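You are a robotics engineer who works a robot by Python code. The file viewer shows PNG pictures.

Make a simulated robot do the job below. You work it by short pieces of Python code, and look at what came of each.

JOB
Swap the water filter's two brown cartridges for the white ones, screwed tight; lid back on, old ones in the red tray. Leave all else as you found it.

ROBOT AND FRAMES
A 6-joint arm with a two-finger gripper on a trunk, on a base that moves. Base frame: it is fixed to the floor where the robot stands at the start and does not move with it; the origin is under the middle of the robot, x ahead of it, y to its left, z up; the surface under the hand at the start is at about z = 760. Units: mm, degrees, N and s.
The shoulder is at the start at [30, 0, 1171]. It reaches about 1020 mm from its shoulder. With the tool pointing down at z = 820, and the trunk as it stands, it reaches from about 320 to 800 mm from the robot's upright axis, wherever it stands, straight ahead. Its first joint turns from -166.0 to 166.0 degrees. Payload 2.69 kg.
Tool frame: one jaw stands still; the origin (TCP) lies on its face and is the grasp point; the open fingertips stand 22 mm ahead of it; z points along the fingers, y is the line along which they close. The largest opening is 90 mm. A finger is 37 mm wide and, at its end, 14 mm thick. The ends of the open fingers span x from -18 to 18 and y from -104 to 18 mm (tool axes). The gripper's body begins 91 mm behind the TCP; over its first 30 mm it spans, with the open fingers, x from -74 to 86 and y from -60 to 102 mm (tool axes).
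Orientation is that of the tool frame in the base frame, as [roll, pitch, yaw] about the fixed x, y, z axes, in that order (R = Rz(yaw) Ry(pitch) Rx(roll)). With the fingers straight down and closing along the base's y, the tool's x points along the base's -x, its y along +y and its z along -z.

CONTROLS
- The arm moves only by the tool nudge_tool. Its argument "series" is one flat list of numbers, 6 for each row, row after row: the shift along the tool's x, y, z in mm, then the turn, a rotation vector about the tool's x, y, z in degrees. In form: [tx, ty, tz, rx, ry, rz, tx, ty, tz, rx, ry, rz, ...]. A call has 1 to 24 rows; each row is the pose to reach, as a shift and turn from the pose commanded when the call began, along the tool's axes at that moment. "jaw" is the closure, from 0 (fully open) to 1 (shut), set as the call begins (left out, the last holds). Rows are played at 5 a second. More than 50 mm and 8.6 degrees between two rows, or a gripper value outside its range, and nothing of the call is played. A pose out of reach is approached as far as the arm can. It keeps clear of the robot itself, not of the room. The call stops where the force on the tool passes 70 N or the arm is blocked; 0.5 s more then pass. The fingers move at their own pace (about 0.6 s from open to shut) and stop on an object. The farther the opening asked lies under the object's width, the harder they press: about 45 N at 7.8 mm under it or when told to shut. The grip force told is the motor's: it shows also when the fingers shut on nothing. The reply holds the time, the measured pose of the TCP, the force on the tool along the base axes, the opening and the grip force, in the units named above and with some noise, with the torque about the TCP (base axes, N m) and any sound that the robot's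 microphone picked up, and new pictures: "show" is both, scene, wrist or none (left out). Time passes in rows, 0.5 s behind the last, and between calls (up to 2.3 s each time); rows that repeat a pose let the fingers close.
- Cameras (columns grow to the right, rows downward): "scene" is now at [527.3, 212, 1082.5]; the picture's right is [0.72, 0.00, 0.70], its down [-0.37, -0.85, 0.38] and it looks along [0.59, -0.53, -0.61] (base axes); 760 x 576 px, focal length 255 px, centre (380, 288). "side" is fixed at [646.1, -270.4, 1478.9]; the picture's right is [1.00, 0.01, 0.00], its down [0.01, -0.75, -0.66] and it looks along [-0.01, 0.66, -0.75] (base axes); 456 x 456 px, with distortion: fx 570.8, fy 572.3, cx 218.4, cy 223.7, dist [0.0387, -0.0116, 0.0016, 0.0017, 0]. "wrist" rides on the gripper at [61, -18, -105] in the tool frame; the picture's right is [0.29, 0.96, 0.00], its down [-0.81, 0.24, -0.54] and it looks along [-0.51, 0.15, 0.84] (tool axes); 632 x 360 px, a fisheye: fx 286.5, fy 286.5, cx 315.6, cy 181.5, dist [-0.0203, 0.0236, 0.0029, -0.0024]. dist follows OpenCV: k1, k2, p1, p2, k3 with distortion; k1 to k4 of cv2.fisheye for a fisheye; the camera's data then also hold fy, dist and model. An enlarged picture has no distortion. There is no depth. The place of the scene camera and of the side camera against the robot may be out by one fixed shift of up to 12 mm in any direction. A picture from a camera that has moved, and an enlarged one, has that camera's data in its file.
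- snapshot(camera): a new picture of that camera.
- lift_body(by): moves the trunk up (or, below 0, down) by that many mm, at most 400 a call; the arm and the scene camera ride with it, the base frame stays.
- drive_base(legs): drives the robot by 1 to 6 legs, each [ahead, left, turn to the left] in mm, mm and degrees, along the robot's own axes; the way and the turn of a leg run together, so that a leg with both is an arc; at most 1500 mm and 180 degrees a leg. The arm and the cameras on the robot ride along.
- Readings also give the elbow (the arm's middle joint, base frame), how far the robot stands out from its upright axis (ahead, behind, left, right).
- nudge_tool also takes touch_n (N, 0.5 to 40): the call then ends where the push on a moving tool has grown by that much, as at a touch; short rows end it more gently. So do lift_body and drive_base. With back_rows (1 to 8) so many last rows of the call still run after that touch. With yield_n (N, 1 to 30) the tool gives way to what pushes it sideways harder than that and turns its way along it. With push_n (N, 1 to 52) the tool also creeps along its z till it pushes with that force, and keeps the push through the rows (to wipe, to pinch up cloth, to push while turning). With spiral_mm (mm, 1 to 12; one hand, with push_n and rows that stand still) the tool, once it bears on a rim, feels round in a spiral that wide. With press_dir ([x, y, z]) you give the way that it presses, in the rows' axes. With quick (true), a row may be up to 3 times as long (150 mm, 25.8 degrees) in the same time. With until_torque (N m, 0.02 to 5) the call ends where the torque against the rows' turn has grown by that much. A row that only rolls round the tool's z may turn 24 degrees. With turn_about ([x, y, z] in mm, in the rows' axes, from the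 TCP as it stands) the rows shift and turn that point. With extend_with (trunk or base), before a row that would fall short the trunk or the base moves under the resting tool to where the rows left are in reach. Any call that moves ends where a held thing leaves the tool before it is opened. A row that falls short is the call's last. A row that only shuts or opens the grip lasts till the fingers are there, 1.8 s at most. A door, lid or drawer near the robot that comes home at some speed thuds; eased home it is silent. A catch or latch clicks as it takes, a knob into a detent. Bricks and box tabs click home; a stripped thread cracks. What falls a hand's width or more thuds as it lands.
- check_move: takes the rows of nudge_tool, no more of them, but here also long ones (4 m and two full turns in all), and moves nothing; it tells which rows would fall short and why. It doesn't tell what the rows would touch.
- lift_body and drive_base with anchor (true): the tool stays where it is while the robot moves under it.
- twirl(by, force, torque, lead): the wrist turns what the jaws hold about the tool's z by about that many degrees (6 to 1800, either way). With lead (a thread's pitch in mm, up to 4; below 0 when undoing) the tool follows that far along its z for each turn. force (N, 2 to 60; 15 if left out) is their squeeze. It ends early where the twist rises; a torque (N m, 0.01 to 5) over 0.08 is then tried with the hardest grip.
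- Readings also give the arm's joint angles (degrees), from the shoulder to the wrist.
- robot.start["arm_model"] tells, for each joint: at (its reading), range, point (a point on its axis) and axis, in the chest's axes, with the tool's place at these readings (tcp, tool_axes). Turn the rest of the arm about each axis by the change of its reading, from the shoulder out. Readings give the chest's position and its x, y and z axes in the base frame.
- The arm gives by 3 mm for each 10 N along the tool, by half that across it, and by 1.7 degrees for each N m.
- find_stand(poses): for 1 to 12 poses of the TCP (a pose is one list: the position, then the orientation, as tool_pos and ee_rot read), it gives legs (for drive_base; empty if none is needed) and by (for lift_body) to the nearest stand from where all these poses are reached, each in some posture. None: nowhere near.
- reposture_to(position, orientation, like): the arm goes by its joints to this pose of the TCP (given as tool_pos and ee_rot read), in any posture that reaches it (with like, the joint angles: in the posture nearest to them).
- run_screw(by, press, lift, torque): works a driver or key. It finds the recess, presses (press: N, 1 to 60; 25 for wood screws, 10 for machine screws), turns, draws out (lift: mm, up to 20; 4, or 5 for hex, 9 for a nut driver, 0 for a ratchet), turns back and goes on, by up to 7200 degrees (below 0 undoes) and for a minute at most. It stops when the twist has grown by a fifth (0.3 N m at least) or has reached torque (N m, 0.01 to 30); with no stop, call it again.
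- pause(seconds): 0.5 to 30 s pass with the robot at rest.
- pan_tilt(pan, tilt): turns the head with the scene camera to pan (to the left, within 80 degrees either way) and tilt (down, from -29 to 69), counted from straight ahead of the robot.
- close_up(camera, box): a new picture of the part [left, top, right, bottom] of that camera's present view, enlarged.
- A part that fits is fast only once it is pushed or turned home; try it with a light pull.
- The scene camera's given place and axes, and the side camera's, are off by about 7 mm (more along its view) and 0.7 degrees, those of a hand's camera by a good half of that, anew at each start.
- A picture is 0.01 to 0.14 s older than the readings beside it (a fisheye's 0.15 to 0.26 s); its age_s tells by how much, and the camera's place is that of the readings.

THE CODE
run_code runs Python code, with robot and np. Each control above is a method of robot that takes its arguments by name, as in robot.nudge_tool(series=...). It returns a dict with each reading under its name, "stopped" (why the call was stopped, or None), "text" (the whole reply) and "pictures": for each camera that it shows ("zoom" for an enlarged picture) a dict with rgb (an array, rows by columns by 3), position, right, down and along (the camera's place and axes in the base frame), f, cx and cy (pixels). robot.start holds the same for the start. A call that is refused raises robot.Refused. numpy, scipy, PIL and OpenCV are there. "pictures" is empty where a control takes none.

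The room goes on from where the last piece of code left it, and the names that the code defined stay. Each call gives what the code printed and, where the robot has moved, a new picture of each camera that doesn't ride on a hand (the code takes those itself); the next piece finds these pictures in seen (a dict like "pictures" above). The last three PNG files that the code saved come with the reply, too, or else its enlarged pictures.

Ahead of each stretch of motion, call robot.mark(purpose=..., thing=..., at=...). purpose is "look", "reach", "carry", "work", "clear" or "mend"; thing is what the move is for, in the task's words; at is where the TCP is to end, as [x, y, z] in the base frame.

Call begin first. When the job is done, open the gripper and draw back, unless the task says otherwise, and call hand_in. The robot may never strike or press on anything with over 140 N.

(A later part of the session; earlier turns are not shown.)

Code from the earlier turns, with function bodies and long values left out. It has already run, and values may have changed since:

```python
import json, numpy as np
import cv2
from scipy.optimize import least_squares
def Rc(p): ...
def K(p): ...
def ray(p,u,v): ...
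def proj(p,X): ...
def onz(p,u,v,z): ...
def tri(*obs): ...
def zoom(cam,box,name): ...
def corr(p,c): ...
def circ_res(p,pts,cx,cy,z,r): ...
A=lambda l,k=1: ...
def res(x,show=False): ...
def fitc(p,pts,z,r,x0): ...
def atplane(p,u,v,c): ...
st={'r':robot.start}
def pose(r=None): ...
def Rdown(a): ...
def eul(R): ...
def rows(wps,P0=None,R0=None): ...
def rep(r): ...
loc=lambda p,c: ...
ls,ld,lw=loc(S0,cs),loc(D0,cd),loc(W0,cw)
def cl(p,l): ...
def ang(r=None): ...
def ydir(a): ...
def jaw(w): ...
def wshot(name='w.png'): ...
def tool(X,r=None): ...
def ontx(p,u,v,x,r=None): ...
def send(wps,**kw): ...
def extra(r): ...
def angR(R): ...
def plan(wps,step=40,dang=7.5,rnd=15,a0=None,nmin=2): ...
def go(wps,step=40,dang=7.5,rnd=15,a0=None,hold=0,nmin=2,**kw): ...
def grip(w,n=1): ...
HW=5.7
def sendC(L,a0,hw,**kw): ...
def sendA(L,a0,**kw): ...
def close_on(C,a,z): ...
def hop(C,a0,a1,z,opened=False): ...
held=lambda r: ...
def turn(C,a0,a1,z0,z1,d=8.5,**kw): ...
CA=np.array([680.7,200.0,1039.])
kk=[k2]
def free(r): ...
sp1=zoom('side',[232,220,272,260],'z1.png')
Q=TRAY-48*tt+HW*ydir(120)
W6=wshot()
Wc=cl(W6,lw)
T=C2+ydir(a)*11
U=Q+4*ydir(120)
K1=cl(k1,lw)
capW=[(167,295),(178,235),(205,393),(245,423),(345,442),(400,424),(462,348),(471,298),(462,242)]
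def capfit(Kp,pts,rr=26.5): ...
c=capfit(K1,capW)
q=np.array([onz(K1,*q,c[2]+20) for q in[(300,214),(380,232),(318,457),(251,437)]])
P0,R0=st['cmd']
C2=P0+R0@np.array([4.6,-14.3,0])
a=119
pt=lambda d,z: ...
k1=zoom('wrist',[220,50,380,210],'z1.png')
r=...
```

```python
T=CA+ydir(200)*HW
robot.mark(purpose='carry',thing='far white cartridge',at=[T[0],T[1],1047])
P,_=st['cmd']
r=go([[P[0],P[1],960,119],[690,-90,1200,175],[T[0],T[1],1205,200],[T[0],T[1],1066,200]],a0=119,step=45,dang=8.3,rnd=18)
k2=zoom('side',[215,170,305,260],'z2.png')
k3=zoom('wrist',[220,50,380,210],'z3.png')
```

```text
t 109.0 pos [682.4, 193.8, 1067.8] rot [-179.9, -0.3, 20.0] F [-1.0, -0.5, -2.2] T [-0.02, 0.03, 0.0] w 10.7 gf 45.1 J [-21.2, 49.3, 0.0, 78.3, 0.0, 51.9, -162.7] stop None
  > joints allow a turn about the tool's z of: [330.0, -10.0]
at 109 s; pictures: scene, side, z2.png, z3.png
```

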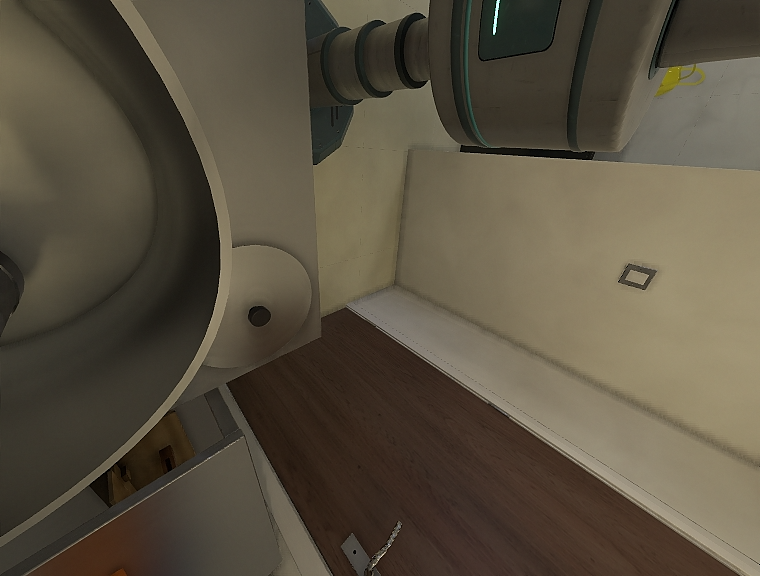

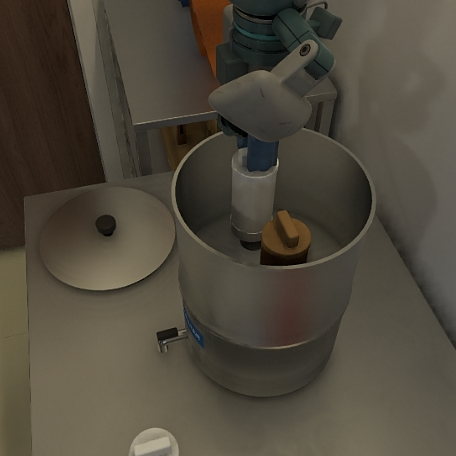

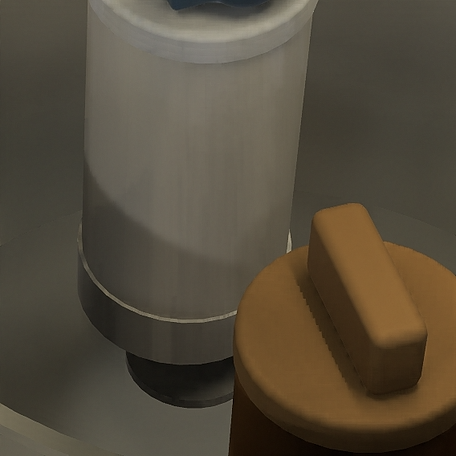

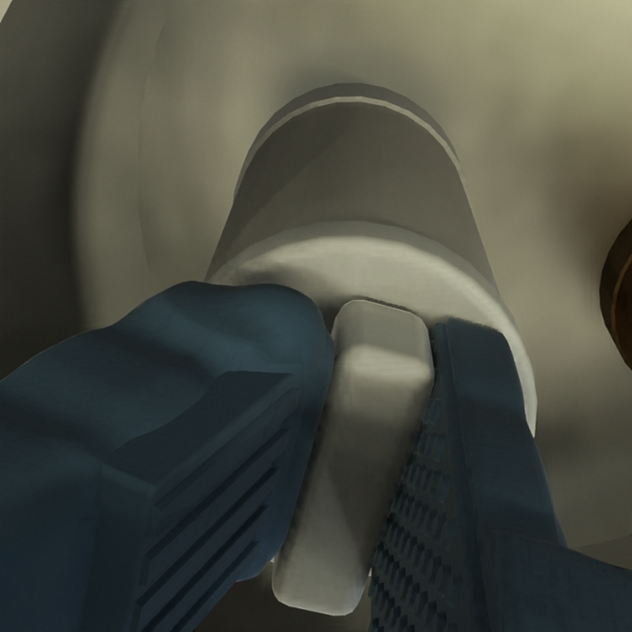

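```python
from scipy.ndimage import map_coordinates, gaussian_filter
from scipy.optimize import minimize
SP=cl(sp1,ld)
wash=[(88,212),(100,168),(140,125),(225,101),(300,115),(110,272),(170,320),(245,332),(310,320)]
f=least_squares(lambda x:circ_res(SP,wash,x[0],x[1],910.5,x[2]),[681,200,17]);print('washer',f.x,f.fun.round(1));SPA=f.x[:2]
print('tip',atplane(SP,243,138,SPA))
def ridge(Kp,c0,z,r,a0,a1,rng=5):
    g=Kp['rgb'].astype(float).mean(2);g=gaussian_filter(g,1.0)-gaussian_filter(g,3.5)
    t=np.radians(np.linspace(a0,a1,90))
    def sc(c):
        P=proj(Kp,np.c_[c[0]+r*np.cos(t),c[1]+r*np.sin(t),np.full_like(t,z)]);return -map_coordinates(g,[P[:,1],P[:,0]],order=1).mean()
    best=min([(sc(np.array(c0[:2])+[i,j]),i,j) for i in np.arange(-rng,rng+.1,.5) for j in np.arange(-rng,rng+.1,.5)])
    f=minimize(sc,np.array(c0[:2])+best[1:],method='Nelder-Mead',options=dict(initial_simplex=np.array(c0[:2])+best[1:]+np.array([[0,0],[.3,0],[0,.3]])));return f.x,round(-f.fun,1)
K2=cl(k2,ld);K3=cl(k3,lw)
zb=1067.5-132
print('white bottom side',fitc(K2,[(79,300),(100,335),(140,357),(185,364),(225,360)],zb,27.2,[680,200]))
for h in(14,16,18):
    print(h,'white ring side',ridge(K2,[680,200],zb+h,26.5,170,300),'brown threaded',ridge(cl(kk[1],ld),[681,201],914.6+h,26.5,170,300),'brown free',ridge(cl(kk[2],ld),[681,201],918+h,26.5,170,300))
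print('white cap side',fitc(K2,[(92,8),(125,45),(165,61),(205,63),(250,54),(295,30)],zb+101,26.5,[680,200]))
print('brown cap side',fitc(cl(kk[1],ld),[(104,142),(125,172),(155,186),(185,189.5),(220,182),(250,163)],914.6+101,26.5,[680,200]))
b=fitc(K3,[(245,160),(270,120),(310,92),(353,83),(400,94),(440,127)],zb,27.2,[680,200]);print('white bottom wrist',b,tool([*b[0],zb]))
b=fitc(K3,[(256,140),(280,104),(320,76),(361,68),(410,80),(450,113)],zb,27.2,[680,200]);print('brown thr wrist',b,tool([*b[0],zb]))
b=fitc(K3,[(252,146),(277,109),(316,83),(358,74),(406,86),(446,119)],zb,27.2,[680,200]);print('brown free wrist',b,tool([*b[0],zb]))
```

```text
washer [682.04 199.43  16.9 ] [-0.2 -0.3  1.2  0.4 -0.9 -1.2  1.5 -0.6  0.3]
tip (np.float64(0.2), np.float64(924.1))
white bottom side (array([679.09, 201.16]), np.float64(1.4218823073915747))
14 white ring side (array([679.15, 202.8 ]), np.float64(18.8)) brown threaded (array([682.61, 203.33]), np.float64(11.2)) brown free (array([681.67, 203.2 ]), np.float64(13.2))
16 white ring side (array([679.06, 201.14]), np.float64(18.4)) brown threaded (array([682.53, 201.71]), np.float64(11.2)) brown free (array([681.59, 201.59]), np.float64(13.1))
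18 white ring side (array([679.02, 199.47]), np.float64(18.0)) brown threaded (array([682.42, 200.11]), np.float64(11.1)) brown free (array([681.52, 199.98]), np.float64(13.1))
white cap side (array([678.48, 203.47]), np.float64(3.1390964817675306))
brown cap side (array([682.27, 205.91]), np.float64(1.2602005747651794))
white bottom wrist (array([679.29, 199.52]), np.float64(2.370683509214174)) [ -1.66  -6.21 132.3 ]
brown thr wrist (array([682.87, 199.69]), np.float64(2.2665534473243336)) [  1.76  -5.14 132.32]
brown free wrist (array([681.36, 199.66]), np.float64(2.1633464777176665)) [  0.34  -5.63 132.31]
at 109 s; pictures: none, as the robot has not moved
```

```python
P,_=st['cmd'];T=P+[2.7,0.1,0]
r=sendA([[T[0],T[1],z,200] for z in(1063,1060,1057,1054.5,1052,1050,1048,1046,1044,1042)],200,touch_n=5)
k2=zoom('side',[215,170,305,260],'z2.png')
```

```text
t 111.7 pos [684.9, 195.6, 1046.9] rot [179.7, -0.2, 19.8] F [1.4, 3.9, -1.6] T [-0.29, -0.08, -0.04] w 11.2 gf 44.7 J [-21.3, 51.4, 0.0, 77.5, -0.6, 50.9, -162.1] stop stopped in row 10: the force on the tool changed by as much as was asked; the commanded pose now lies on the row's line, as far along as the tool got
  > joints allow a turn about the tool's z of: [330.0, -10.0]
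  > stopped in row 10: the force on the tool changed by as much as was asked; the commanded pose now lies on the row's line, as far along as the tool got
   centre [ 682.97  200.96 1046.87] a -160.2
at 112 s; pictures: scene, side, z2.png
```

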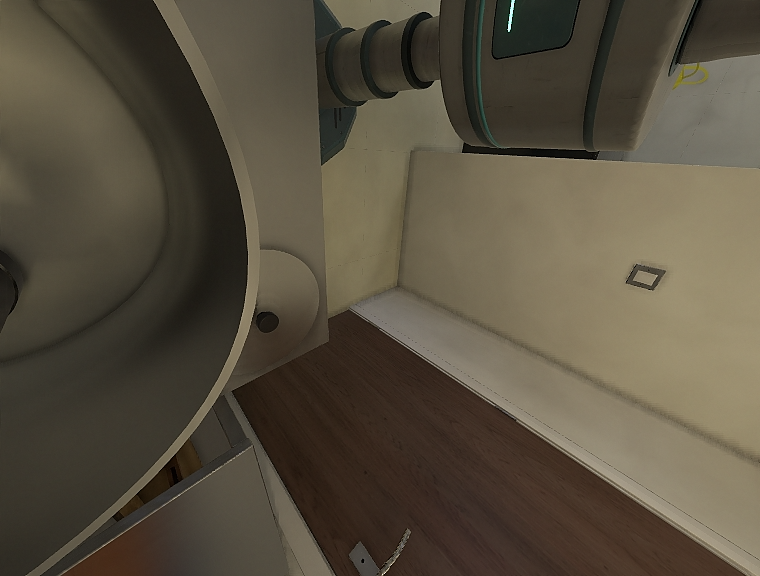

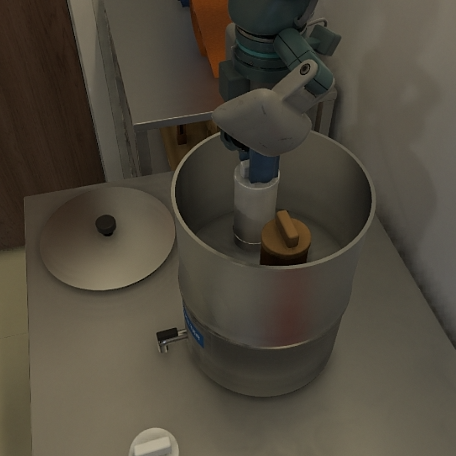

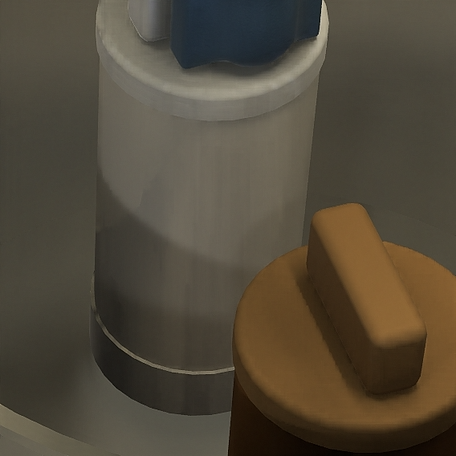

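```python
xdir=lambda a: np.array([-np.cos(np.radians(a)),-np.sin(np.radians(a)),0])
def turn(C,a0,a1,z0,z1,d=8.5,e=0,**kw):
    n=int(np.ceil(abs(a1-a0)/d))
    while True:
        w=np.array([min(1,(i+1)/2,(n-i)/2) for i in range(n)],float)
        if abs(a1-a0)/w.sum()*w.max()<=d: break
        n+=1
    t=np.cumsum(w)/w.sum();A_=a0+(a1-a0)*t;Z_=z0+(z1-z0)*t;ac=a0
    for idx in np.array_split(np.arange(n),int(np.ceil(n/24))):
        r=sendA([list(np.array([C[0],C[1],Z_[i]])+HW*ydir(A_[i])-e*xdir(A_[i]))+[A_[i]] for i in idx],ac,**kw);ac=A_[idx[-1]]
        if r['stopped']:break
    return r
st['cmd']=(np.array([T[0],T[1],1046.9]),Rdown(200))
CA=np.array([680.8,200.4,1039.])
robot.mark(purpose='work',thing='far white cartridge',at=list(CA+HW*ydir(-128)+[0,0,3]))
r=turn(CA,200,-128,1044.6,1043.3,e=-2.6,until_torque=0.4)
k2=zoom('side',[215,170,305,260],'z2.png')
k3=zoom('wrist',[220,50,380,210],'z3.png')
```

```text
t 116.0 pos [675.6, 202.1, 1047.7] rot [179.5, -0.2, -144.3] F [1.4, 1.1, 3.8] T [-0.07, 0.3, 0.01] w 10.8 gf 44.6 J [-22.0, 51.2, 0.0, 78.1, 0.7, 50.6, 1.9] stop None
  > joints allow a turn about the tool's z of: [170.0, -170.0]
   centre [ 678.93  197.47 1047.65] a 35.7
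t 120.4 pos [687.2, 198.6, 1046.1] rot [179.7, -0.2, 51.6] F [-0.3, 3.0, 2.3] T [-0.14, -0.23, -0.08] w 11.3 gf 44.7 J [-21.3, 52.0, 0.0, 76.6, -0.4, 51.0, 166.1] stop None
  > joints allow a turn about the tool's z of: [0.0, -330.0]
   centre [ 682.73  202.14 1046.07] a -128.4
at 120 s; pictures: scene, side, z2.png, z3.png
```

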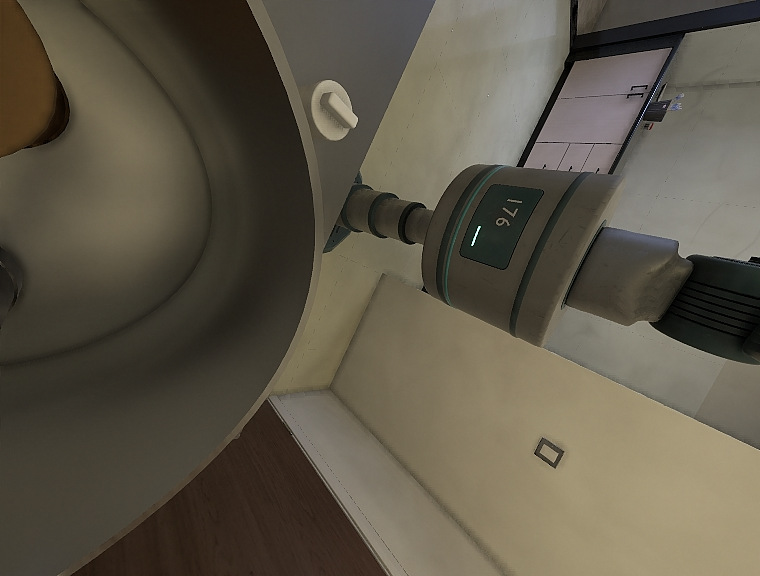

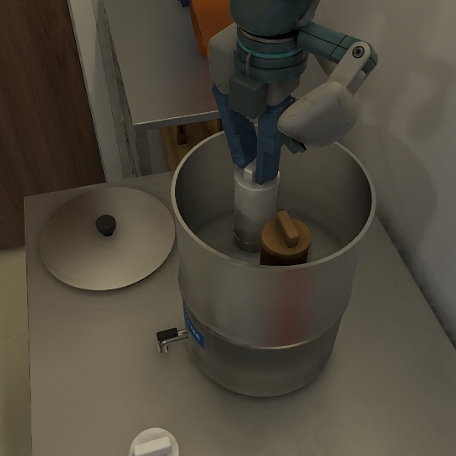

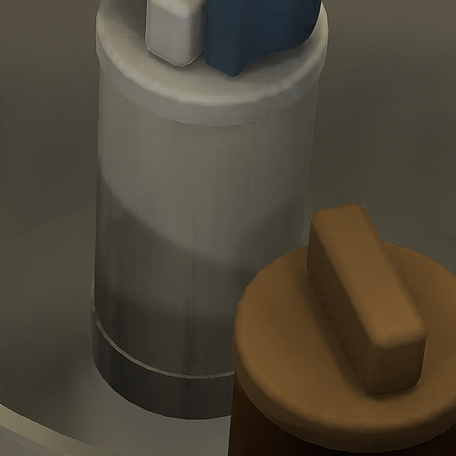

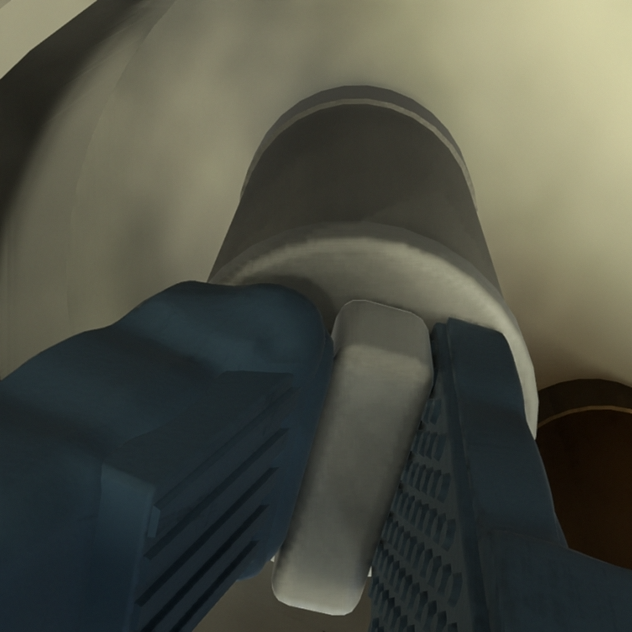

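```python
zc=1044.5;CA=np.array([680.9,200.5,1039.])
def ringv(k): return ridge(cl(k,ld),[682,199],930,26.5,170,300)[0]
print(ringv(k2))
for i in range(4):
    r=hop(CA,-128,52,zc)
    if not held(r): break
    r=turn(CA,52,-128,zc,zc-0.9,until_torque=0.3)
    k2=zoom('side',[215,170,305,260],'z2.png');print('ring',ringv(k2))
    zc-=0.75
    if r['stopped']: break
k3=zoom('wrist',[220,50,380,210],'z3.png')
```

```text
[682.46 201.11]
t 121.8 pos [685.9, 197.6, 1046.0] rot [179.5, -0.2, 51.6] F [0.9, -0.9, -0.2] T [0.0, 0.0, 0.0] w 28.3 gf 0.2 J [-21.5, 51.9, 0.0, 76.8, -0.7, 50.9, 166.4] stop None
  > mean force: [1.45, 0.45, -1.2]
  > joints allow a turn about the tool's z of: [0.0, -330.0]
t 125.1 pos [672.1, 204.9, 1046.4] rot [179.8, 0.2, -128.1] F [0.1, -0.2, -0.3] T [-0.02, 0.03, -0.05] w 28.3 gf 0.0 J [-22.3, 51.1, 0.0, 78.3, 0.3, 50.3, -13.6] stop None
  > joints allow a turn about the tool's z of: [180.0, -160.0]
   centre [ 676.59  201.38 1046.38] a 51.9
t 125.9 pos [676.2, 202.9, 1045.9] rot [179.5, 0.0, -128.1] F [1.4, 1.0, 1.3] T [0.2, 0.22, 0.01] w 11.2 gf 44.8 J [-22.0, 51.4, 0.0, 77.8, 0.8, 50.8, -14.3] stop None
  > joints allow a turn about the tool's z of: [180.0, -150.0]
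   centre [ 680.69  199.38 1045.85] a 51.9
t 130.9 pos [684.2, 196.3, 1047.0] rot [179.6, 0.1, 51.6] F [-0.3, 2.7, 1.0] T [-0.15, -0.24, -0.05] w 11.2 gf 45.0 J [-21.3, 51.7, 0.0, 77.2, -0.5, 50.7, 166.2] stop None
  > joints allow a turn about the tool's z of: [0.0, -330.0]
   centre [ 679.73  199.84 1046.96] a -128.4
ring [682.35 200.45]
t 131.7 pos [684.4, 195.7, 1044.6] rot [180.0, 0.1, 52.1] F [0.5, -0.8, 0.5] T [-0.03, -0.02, -0.02] w 28.1 gf 0.1 J [-21.2, 51.8, 0.0, 77.1, 0.0, 50.9, 165.2] stop None
  > mean force: [0.17, 1.1, 1.25]
  > joints allow a turn about the tool's z of: [0.0, -330.0]
t 135.2 pos [671.6, 204.4, 1044.9] rot [179.9, 0.0, -128.1] F [-0.3, 0.3, -0.4] T [-0.02, -0.02, 0.01] w 28.1 gf 0.1 J [-22.4, 51.2, 0.0, 78.4, 0.1, 50.2, -13.4] stop None
  > joints allow a turn about the tool's z of: [180.0, -160.0]
   centre [ 676.09  200.88 1044.89] a 51.9
t 135.8 pos [675.7, 202.9, 1045.9] rot [179.6, -0.1, -128.0] F [0.7, -0.5, -0.2] T [0.22, 0.26, 0.01] w 11.1 gf 44.9 J [-22.1, 51.5, 0.0, 77.7, 0.4, 50.8, -14.0] stop None
  > joints allow a turn about the tool's z of: [180.0, -150.0]
   centre [ 680.19  199.39 1045.86] a 52.0
t 140.8 pos [683.5, 196.6, 1044.0] rot [179.6, -0.2, 51.4] F [1.6, 2.6, 1.0] T [-0.2, -0.25, 0.0] w 11.1 gf 45.0 J [-21.3, 51.7, 0.0, 77.3, -0.4, 50.5, 166.2] stop None
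  > joints allow a turn about the tool's z of: [0.0, -330.0]
   centre [ 679.05  200.16 1043.96] a -128.6
ring [682.34 199.71]
t 141.3 pos [684.3, 196.2, 1044.2] rot [-180.0, 0.0, 51.9] F [0.7, -0.4, 0.9] T [0.0, 0.01, -0.04] w 28.1 gf 0.0 J [-21.2, 51.9, 0.0, 77.2, 0.0, 50.7, 165.4] stop None
  > mean force: [0.98, 1.07, 1.0]
  > joints allow a turn about the tool's z of: [0.0, -330.0]
t 144.8 pos [674.3, 204.7, 1044.7] rot [180.0, 0.1, -128.2] F [0.4, -0.3, 1.2] T [-0.03, 0.0, 0.0] w 28.1 gf 0.0 J [-22.4, 51.4, 0.0, 78.2, 0.1, 50.1, -13.3] stop None
  > joints allow a turn about the tool's z of: [180.0, -160.0]
   centre [ 678.78  201.18 1044.7 ] a 51.8
t 145.3 pos [674.4, 203.9, 1043.6] rot [179.7, 0.0, -128.2] F [-0.9, 1.0, 1.6] T [0.24, 0.22, 0.02] w 11.5 gf 36.2 J [-22.2, 51.6, 0.0, 77.7, 0.2, 50.5, -13.6] stop None
  > joints allow a turn about the tool's z of: [180.0, -150.0]
   centre [ 678.88  200.38 1043.57] a 51.8
t 150.3 pos [685.1, 196.9, 1042.9] rot [179.6, 0.1, 51.9] F [0.4, 1.5, 0.6] T [-0.17, -0.23, 0.03] w 11.4 gf 44.7 J [-21.3, 51.8, 0.0, 77.3, -0.4, 50.5, 165.9] stop None
  > joints allow a turn about the tool's z of: [0.0, -330.0]
   centre [ 680.61  200.42 1042.86] a -128.1
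ring [682.32 199.02]
t 151.0 pos [683.8, 195.8, 1043.0] rot [180.0, 0.2, 51.8] F [0.5, -0.3, 0.4] T [0.01, -0.01, -0.02] w 28.1 gf 0.1 J [-21.2, 51.9, 0.0, 77.1, 0.0, 50.9, 165.5] stop None
  > mean force: [0.71, 0.18, -0.63]
  > joints allow a turn about the tool's z of: [0.0, -330.0]
t 154.3 pos [673.3, 205.9, 1042.5] rot [180.0, 0.0, -128.1] F [0.4, -0.6, -0.2] T [0.01, 0.0, -0.02] w 28.1 gf 0.1 J [-22.4, 51.5, 0.0, 78.1, 0.0, 50.3, -13.4] stop None
  > joints allow a turn about the tool's z of: [180.0, -160.0]
   centre [ 677.79  202.38 1042.5 ] a 51.9
t 155.0 pos [675.4, 202.3, 1042.8] rot [179.6, -0.1, -128.2] F [-0.4, 0.1, 0.4] T [0.21, 0.27, 0.06] w 11.7 gf 45.2 J [-22.0, 51.6, 0.0, 77.8, 0.5, 50.5, -14.0] stop None
  > joints allow a turn about the tool's z of: [180.0, -150.0]
   centre [ 679.88  198.78 1042.76] a 51.8
t 159.9 pos [684.7, 196.3, 1042.6] rot [179.5, -0.1, 51.7] F [1.1, 3.6, 0.4] T [-0.11, -0.26, -0.01] w 11.7 gf 44.5 J [-21.4, 51.8, 0.0, 77.5, -0.5, 50.3, 166.1] stop None
  > joints allow a turn about the tool's z of: [0.0, -330.0]
   centre [ 680.23  199.83 1042.55] a -128.3
ring [682.18 198.33]
at 160 s; pictures: scene, side, z2.png, z3.png
```

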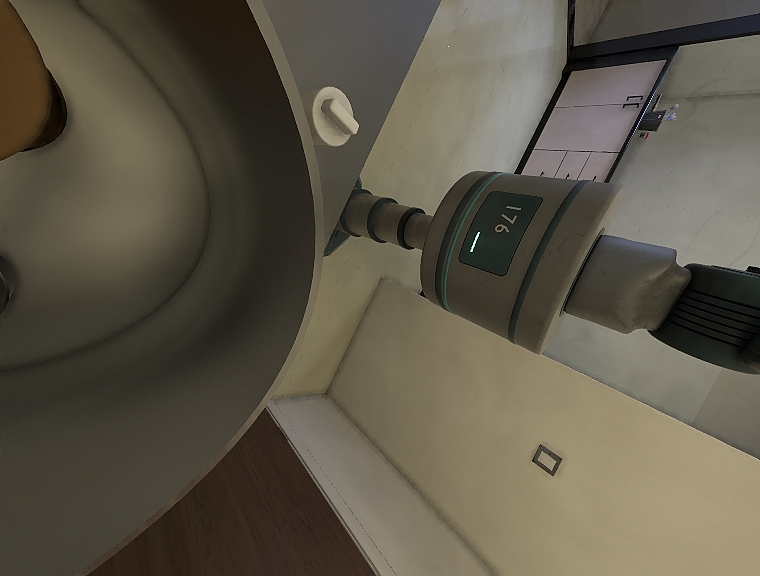

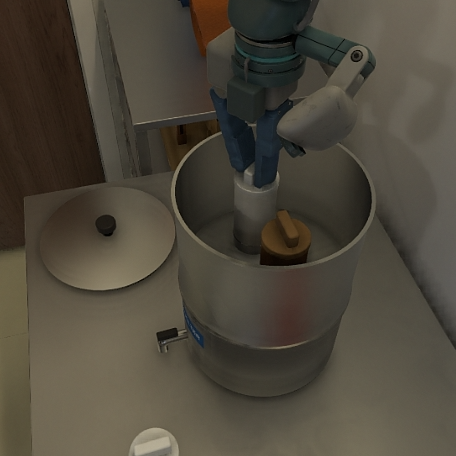

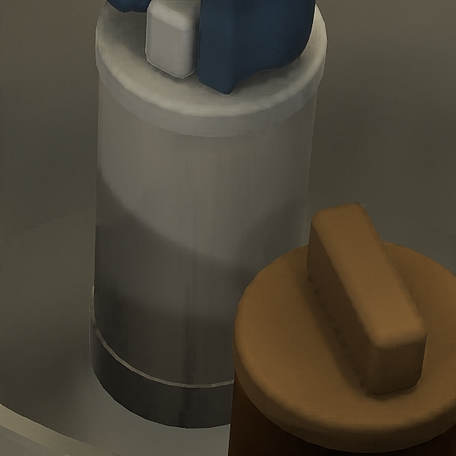

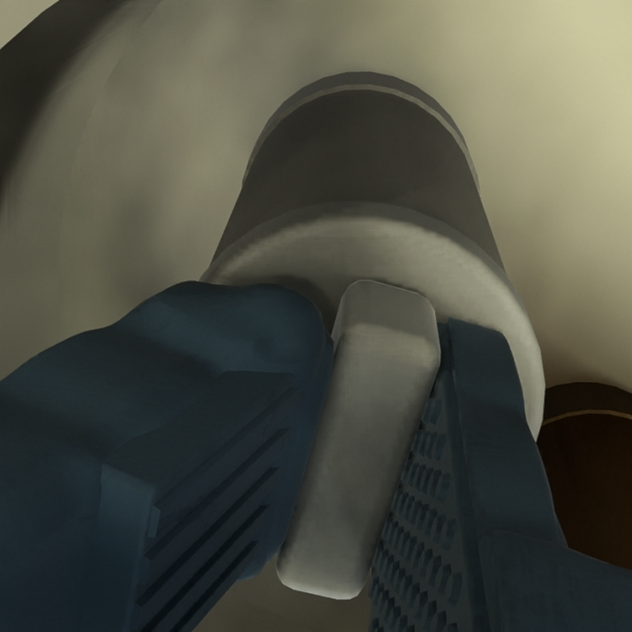

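```python
ref=robot.close_up(camera='side',box=[150,190,330,370])['pictures']['zoom']
r=hop(CA,-128,52,1040.5)
if held(r): r=turn(CA,52,-128,1040,1039,d=4.5,until_torque=0.2)
k2=zoom('side',[215,170,305,260],'z2.png');print('ring',ringv(k2))
k3=zoom('wrist',[220,50,380,210],'z3.png')
```

```text
t 160.7 pos [684.7, 195.7, 1043.2] rot [-180.0, 0.0, 51.6] F [-0.1, -1.7, 0.6] T [-0.02, -0.01, -0.05] w 28.1 gf 0.0 J [-21.2, 51.9, 0.0, 77.2, 0.0, 50.7, 165.8] stop None
  > mean force: [0.98, 0.76, -0.94]
  > joints allow a turn about the tool's z of: [0.0, -330.0]
t 164.0 pos [672.5, 205.6, 1042.4] rot [179.8, 0.1, -128.1] F [-0.4, 0.0, -1.1] T [-0.03, 0.0, 0.0] w 28.1 gf 0.1 J [-22.4, 51.5, 0.0, 78.1, 0.3, 50.1, -13.6] stop None
  > joints allow a turn about the tool's z of: [180.0, -160.0]
   centre [ 676.99  202.08 1042.38] a 51.9
t 164.5 pos [675.8, 203.8, 1041.7] rot [179.5, 0.0, -128.0] F [-0.2, -1.0, 0.8] T [0.18, 0.26, -0.01] w 11.4 gf 43.4 J [-22.0, 51.8, 0.0, 77.6, 0.6, 50.5, -14.1] stop None
  > joints allow a turn about the tool's z of: [180.0, -150.0]
   centre [ 680.29  200.29 1041.65] a 52.0
t 166.9 pos [678.8, 204.7, 1042.2] rot [179.4, -0.1, -150.3] F [-1.9, 0.7, 1.3] T [0.1, 0.04, -0.2] w 10.8 gf 45.1 J [-21.9, 52.1, 0.0, 77.1, 0.8, 50.6, 7.9] stop stopped in row 6: the torque grew by the amount asked; the commanded pose is now the measured one
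  > joints allow a turn about the tool's z of: [160.0, -180.0]
  > stopped in row 6: the torque grew by the amount asked; the commanded pose is now the measured one
   centre [ 681.62  199.75 1042.14] a 29.7
ring [682.09 198.36]
at 167 s; pictures: scene, side, z2.png, z3.png
```

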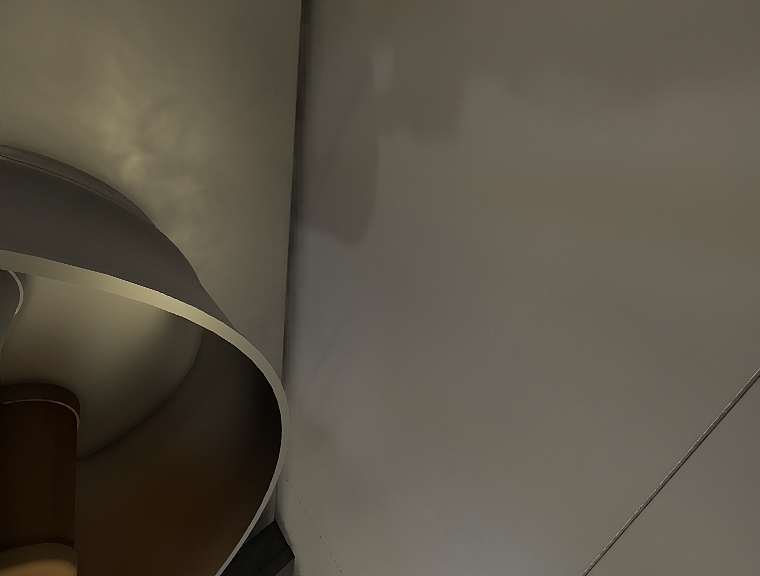

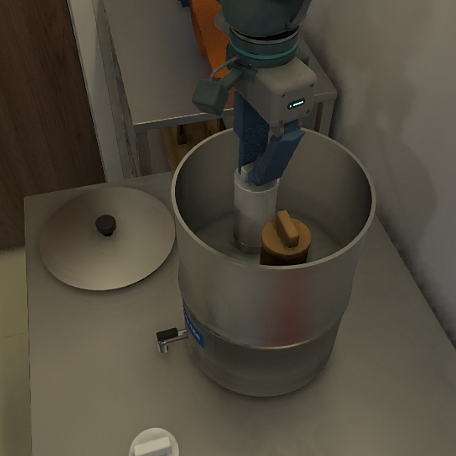

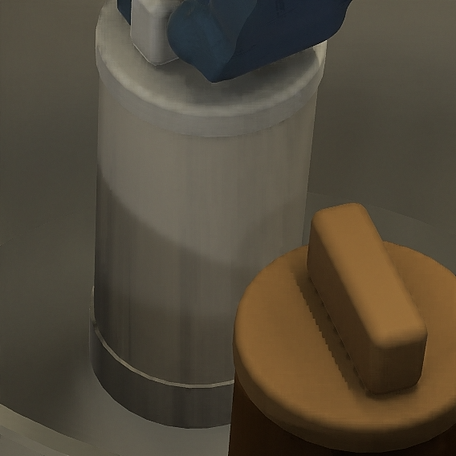

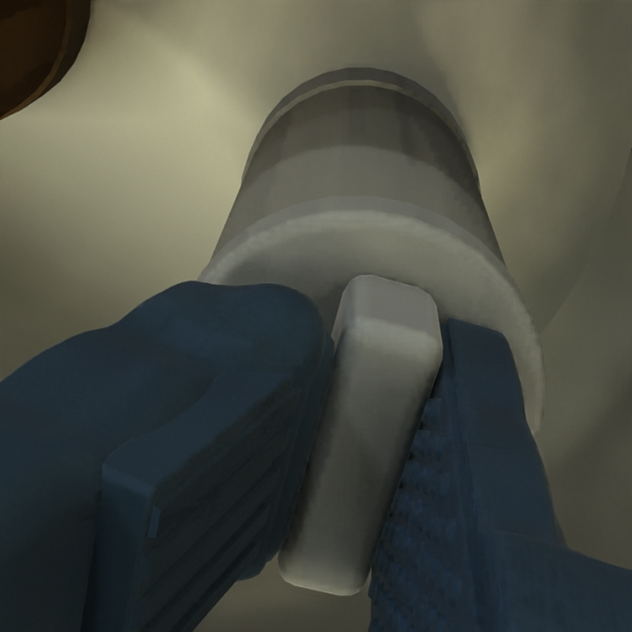

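```python
st['cmd']=pose();a=29.7
def tabB(k): 
    return ridge(cl(k,ld),[682,199],930,26.5,170,300)[0]
def tapshift():
    p=robot.close_up(camera='side',box=[150,190,330,370])['pictures']['zoom']
    g0=cv2.cvtColor(ref['rgb'],cv2.COLOR_RGB2GRAY);g=cv2.cvtColor(p['rgb'],cv2.COLOR_RGB2GRAY)
    m=cv2.matchTemplate(g[315:440,0:120],g0[340:415,12:90],cv2.TM_CCOEFF_NORMED);l=cv2.minMaxLoc(m)[3];return l[0]-12,l[1]-25
def snug(C,a,z,lim,step=4,n=4):
    for i in range(n):
        a-=step
        r=send([(np.array([C[0],C[1],z])+HW*ydir(u),Rdown(u)) for u in(a+step/2,a)])
        ts=tapshift();print('   a',a,round(ang(),1),'Tz',r['wrist_torque'][2],'tap',ts)
        if abs(r['wrist_torque'][2])>lim or np.hypot(*ts)>4 or r['stopped']:break
    return a
a=snug(CA,a,1038,0.4)
k2=zoom('side',[215,170,305,260],'z2.png');print('ring',ringv(k2))
k3=zoom('wrist',[220,50,380,210],'z3.png')
```

```text
t 167.5 pos [678.9, 205.0, 1042.2] rot [179.8, 0.0, -153.1] F [-1.0, -2.5, 10.7] T [0.22, 0.17, 0.23] w 11.1 gf 45.1 J [-22.1, 52.4, 0.0, 76.6, 0.4, 50.8, 11.0] stop None
  > joints allow a turn about the tool's z of: [160.0, -180.0]
   a 25.7 26.9 Tz 0.23 tap (0, 0)
t 168.1 pos [679.3, 205.2, 1042.1] rot [179.8, 0.0, -157.1] F [-0.9, -2.9, 11.0] T [0.26, 0.16, 0.27] w 11.1 gf 45.0 J [-22.1, 52.4, 0.0, 76.5, 0.3, 50.9, 15.2] stop None
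  > joints allow a turn about the tool's z of: [150.0, -180.0]
   a 21.7 22.9 Tz 0.27 tap (0, 0)
t 168.8 pos [678.8, 205.5, 1041.4] rot [179.9, 0.1, -160.2] F [0.7, -3.5, 8.6] T [0.26, 0.11, 0.73] w 11.1 gf 44.6 J [-22.2, 52.4, 0.0, 76.6, 0.1, 50.8, 18.6] stop None
  > joints allow a turn about the tool's z of: [150.0, -190.0]
   a 17.7 19.8 Tz 0.73 tap (0, 0)
ring [682.05 198.37]
at 169 s; pictures: scene, side, z2.png, z3.png
```

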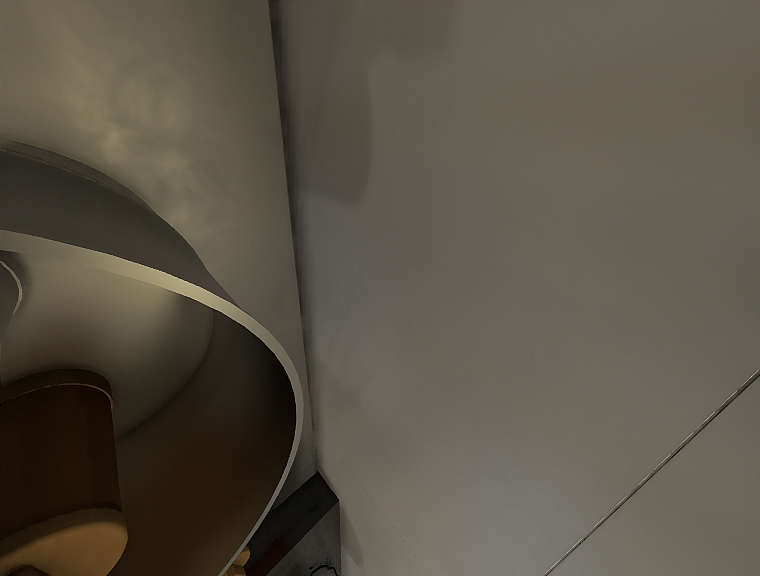

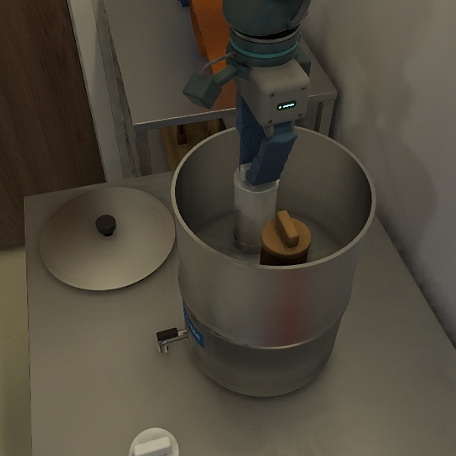

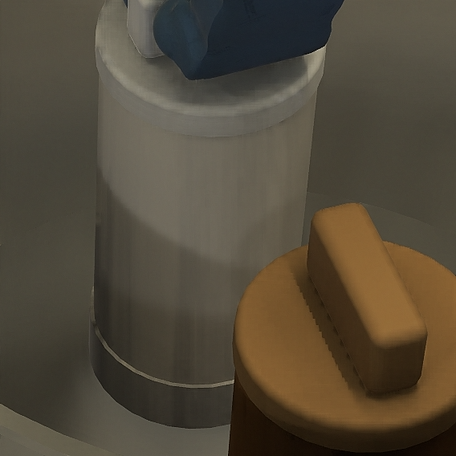

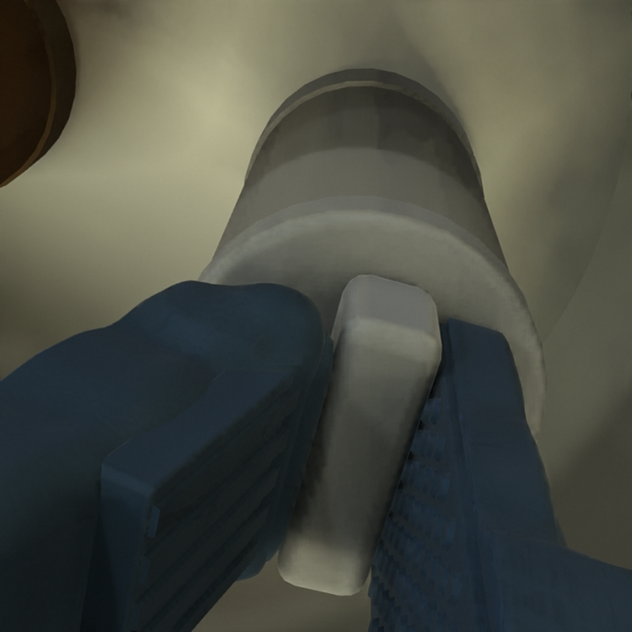

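```python
robot.mark(purpose='clear',thing='far white cartridge',at=list(CA+10*ydir(19)+[0,0,36]))
grip(28)
Bs=onz(cl(kk[2],ld),289.5,296.5,1038);print(Bs)
CB=Bs+[-1.8,-2.4,0];a=-75
U=CA+10*ydir(19);T=CB+11*ydir(a)
robot.mark(purpose='reach',thing='right brown cartridge',at=list(CB+6*ydir(a)+[0,0,3]))
L=[[U[0],U[1],1048,19],[U[0],U[1],1064,19],[U[0]+8,U[1]-20,1073,11],[U[0]+26,U[1]-62,1074,3],[T[0],T[1],1074,-5]]+[[T[0],T[1],1074,u] for u in(-26,-47,-67,-75)]
r=sendA(L,17.7)
k1=zoom('wrist',[220,40,380,200],'z1.png');k2=zoom('side',[205,140,335,270],'z2.png')
```

```text
t 170.2 pos [679.0, 205.8, 1041.9] rot [179.7, -0.1, -160.2] F [-0.7, 1.4, -0.5] T [-0.02, -0.01, 0.02] w 27.9 gf 0.0 J [-22.0, 52.1, 0.0, 76.8, 0.5, 50.8, 18.0] stop None
  > mean force: [-0.81, 0.11, -0.47]
  > joints allow a turn about the tool's z of: [150.0, -190.0]
[ 709.98  114.97 1038.  ]
t 172.4 pos [718.8, 115.8, 1075.2] rot [180.0, 0.0, 105.3] F [-0.8, 0.2, 0.8] T [-0.02, -0.03, -0.03] w 27.9 gf 0.1 J [-13.7, 47.4, 0.0, 80.9, -0.1, 51.4, 104.6] stop None
  > joints allow a turn about the tool's z of: [60.0, -270.0]
   centre [ 713.3  114.3 1075.2] a -74.7
at 172 s; pictures: scene, side, z1.png, z2.png
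```

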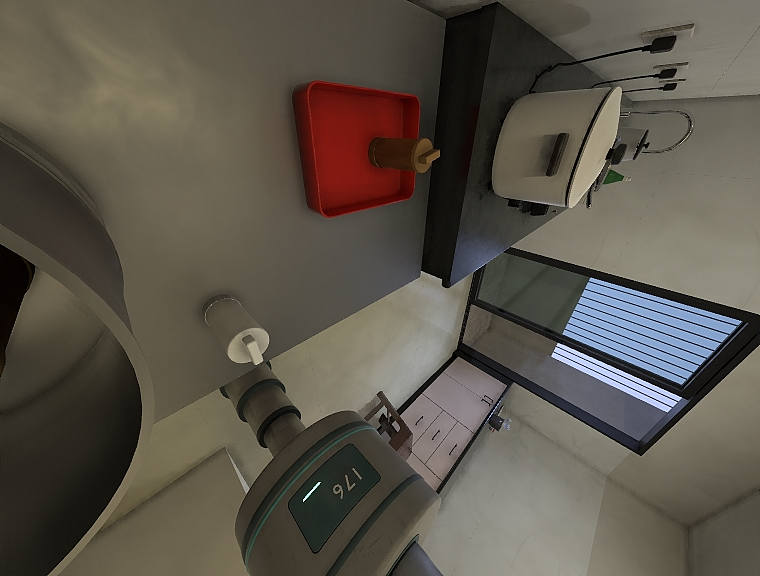

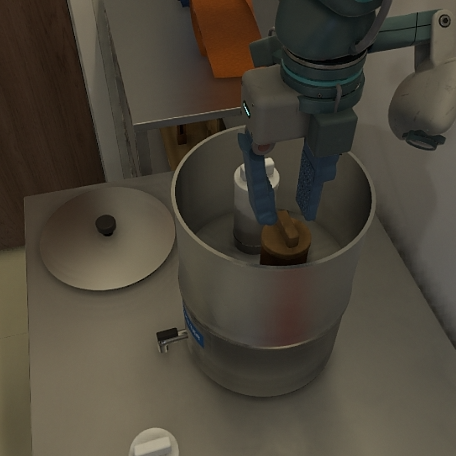

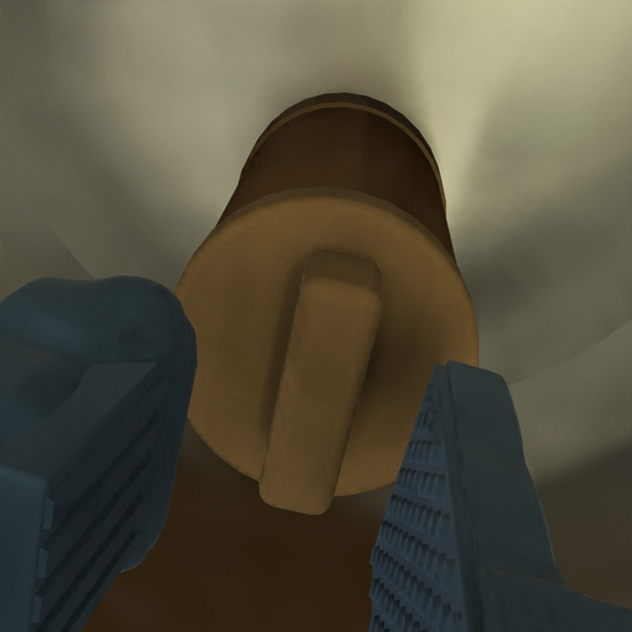

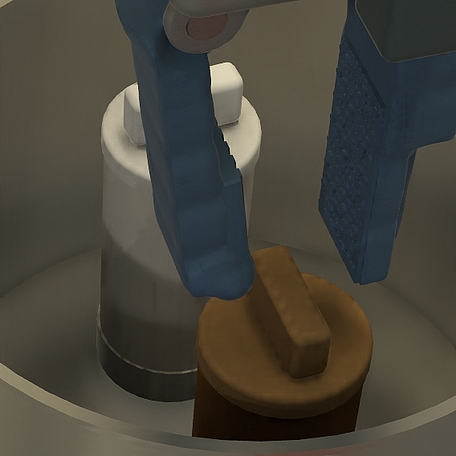

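```python
K1=cl(k1,lw)
capW=[(178,287),(192,428),(220,460),(255,484),(345,495),(390,484),(478,355),(474,310)]
c=capfit(K1,capW);c2=fitc(K1,capW,1018,26.6,c[:2]);print(c2,tool([*c2[0],1018]))
q=np.array([onz(K1,*q,1038) for q in[(301,276),(384,294),(329,518),(256,501)]]);print(q.mean(0),tool(q.mean(0)),np.degrees(np.arctan2(*(q[2]+q[3]-q[0]-q[1])[1::-1])))
```

```text
cap [ 709.93  114.49 1017.75] tool [ 1.07 -8.9  57.45] [-1. -0.  1.  2. -2. -1. -1.  2.]
(array([709.83, 114.66]), np.float64(2.362983143605839)) [ 1.26 -8.95 57.2 ]
[ 709.57  115.09 1038.  ] [ 1.75 -9.09 37.2 ] -71.58550464981984
at 172 s; pictures: none, as the robot has not moved
```

```python
CB=np.array([708.8,112.8,0]);a=-73.5
pt=lambda d,z: list(CB+d*ydir(a)+[0,0,z])+[a]
r=sendA([pt(11,1066),pt(10.5,1053),pt(10,1044),pt(9,1039.5)],-75)
if np.linalg.norm(r['contact_force'])<12 and r['tool_pos'][2]<1043.5: r=close_on(CB,a,1039.5)
k3=zoom('wrist',[220,50,380,210],'z3.png')
if held(r):
    robot.mark(purpose='work',thing='right brown cartridge',at=list(CB+HW*ydir(130)+[0,0,1050]))
    r=turn(CB,a,200,1040.5,1043.5)
k2=zoom('side',[205,140,335,270],'z2.png');print(tapshift())
```

```text
t 173.4 pos [717.7, 116.7, 1042.0] rot [179.7, 0.1, 106.8] F [0.9, -0.1, 6.6] T [-0.02, 0.02, 0.01] w 27.9 gf 0.2 J [-13.8, 50.0, 0.0, 81.5, -0.1, 48.0, 103.1] stop None
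  > joints allow a turn about the tool's z of: [70.0, -270.0]
   centre [ 712.24  115.05 1041.97] a -73.2
t 174.2 pos [714.3, 115.3, 1042.0] rot [179.3, 0.0, 107.4] F [-4.0, -0.8, 7.9] T [0.13, -0.27, 0.02] w 11.4 gf 45.1 J [-14.0, 49.4, 0.0, 82.9, -0.3, 46.9, 103.1] stop None
  > joints allow a turn about the tool's z of: [70.0, -270.0]
   centre [ 708.86  113.6  1041.93] a -72.6
t 178.0 pos [703.2, 112.8, 1041.4] rot [179.5, 0.2, -116.5] F [-3.2, -4.3, 6.2] T [0.22, 0.17, -0.07] w 11.4 gf 45.0 J [-14.1, 48.6, 0.0, 84.4, 0.7, 47.1, -33.7] stop None
  > joints allow a turn about the tool's z of: [200.0, -140.0]
   centre [ 708.3   110.26 1041.35] a 63.5
t 181.7 pos [711.1, 108.9, 1042.6] rot [179.5, 0.2, 20.6] F [2.7, -0.8, 2.1] T [-0.22, -0.1, -0.07] w 11.4 gf 44.7 J [-13.6, 48.7, 0.0, 83.9, -0.7, 47.4, -170.4] stop None
  > joints allow a turn about the tool's z of: [340.0, 0.0]
   centre [ 709.09  114.24 1042.55] a -159.4
(0, 0)
at 182 s; pictures: scene, side, z3.png, z2.png
```

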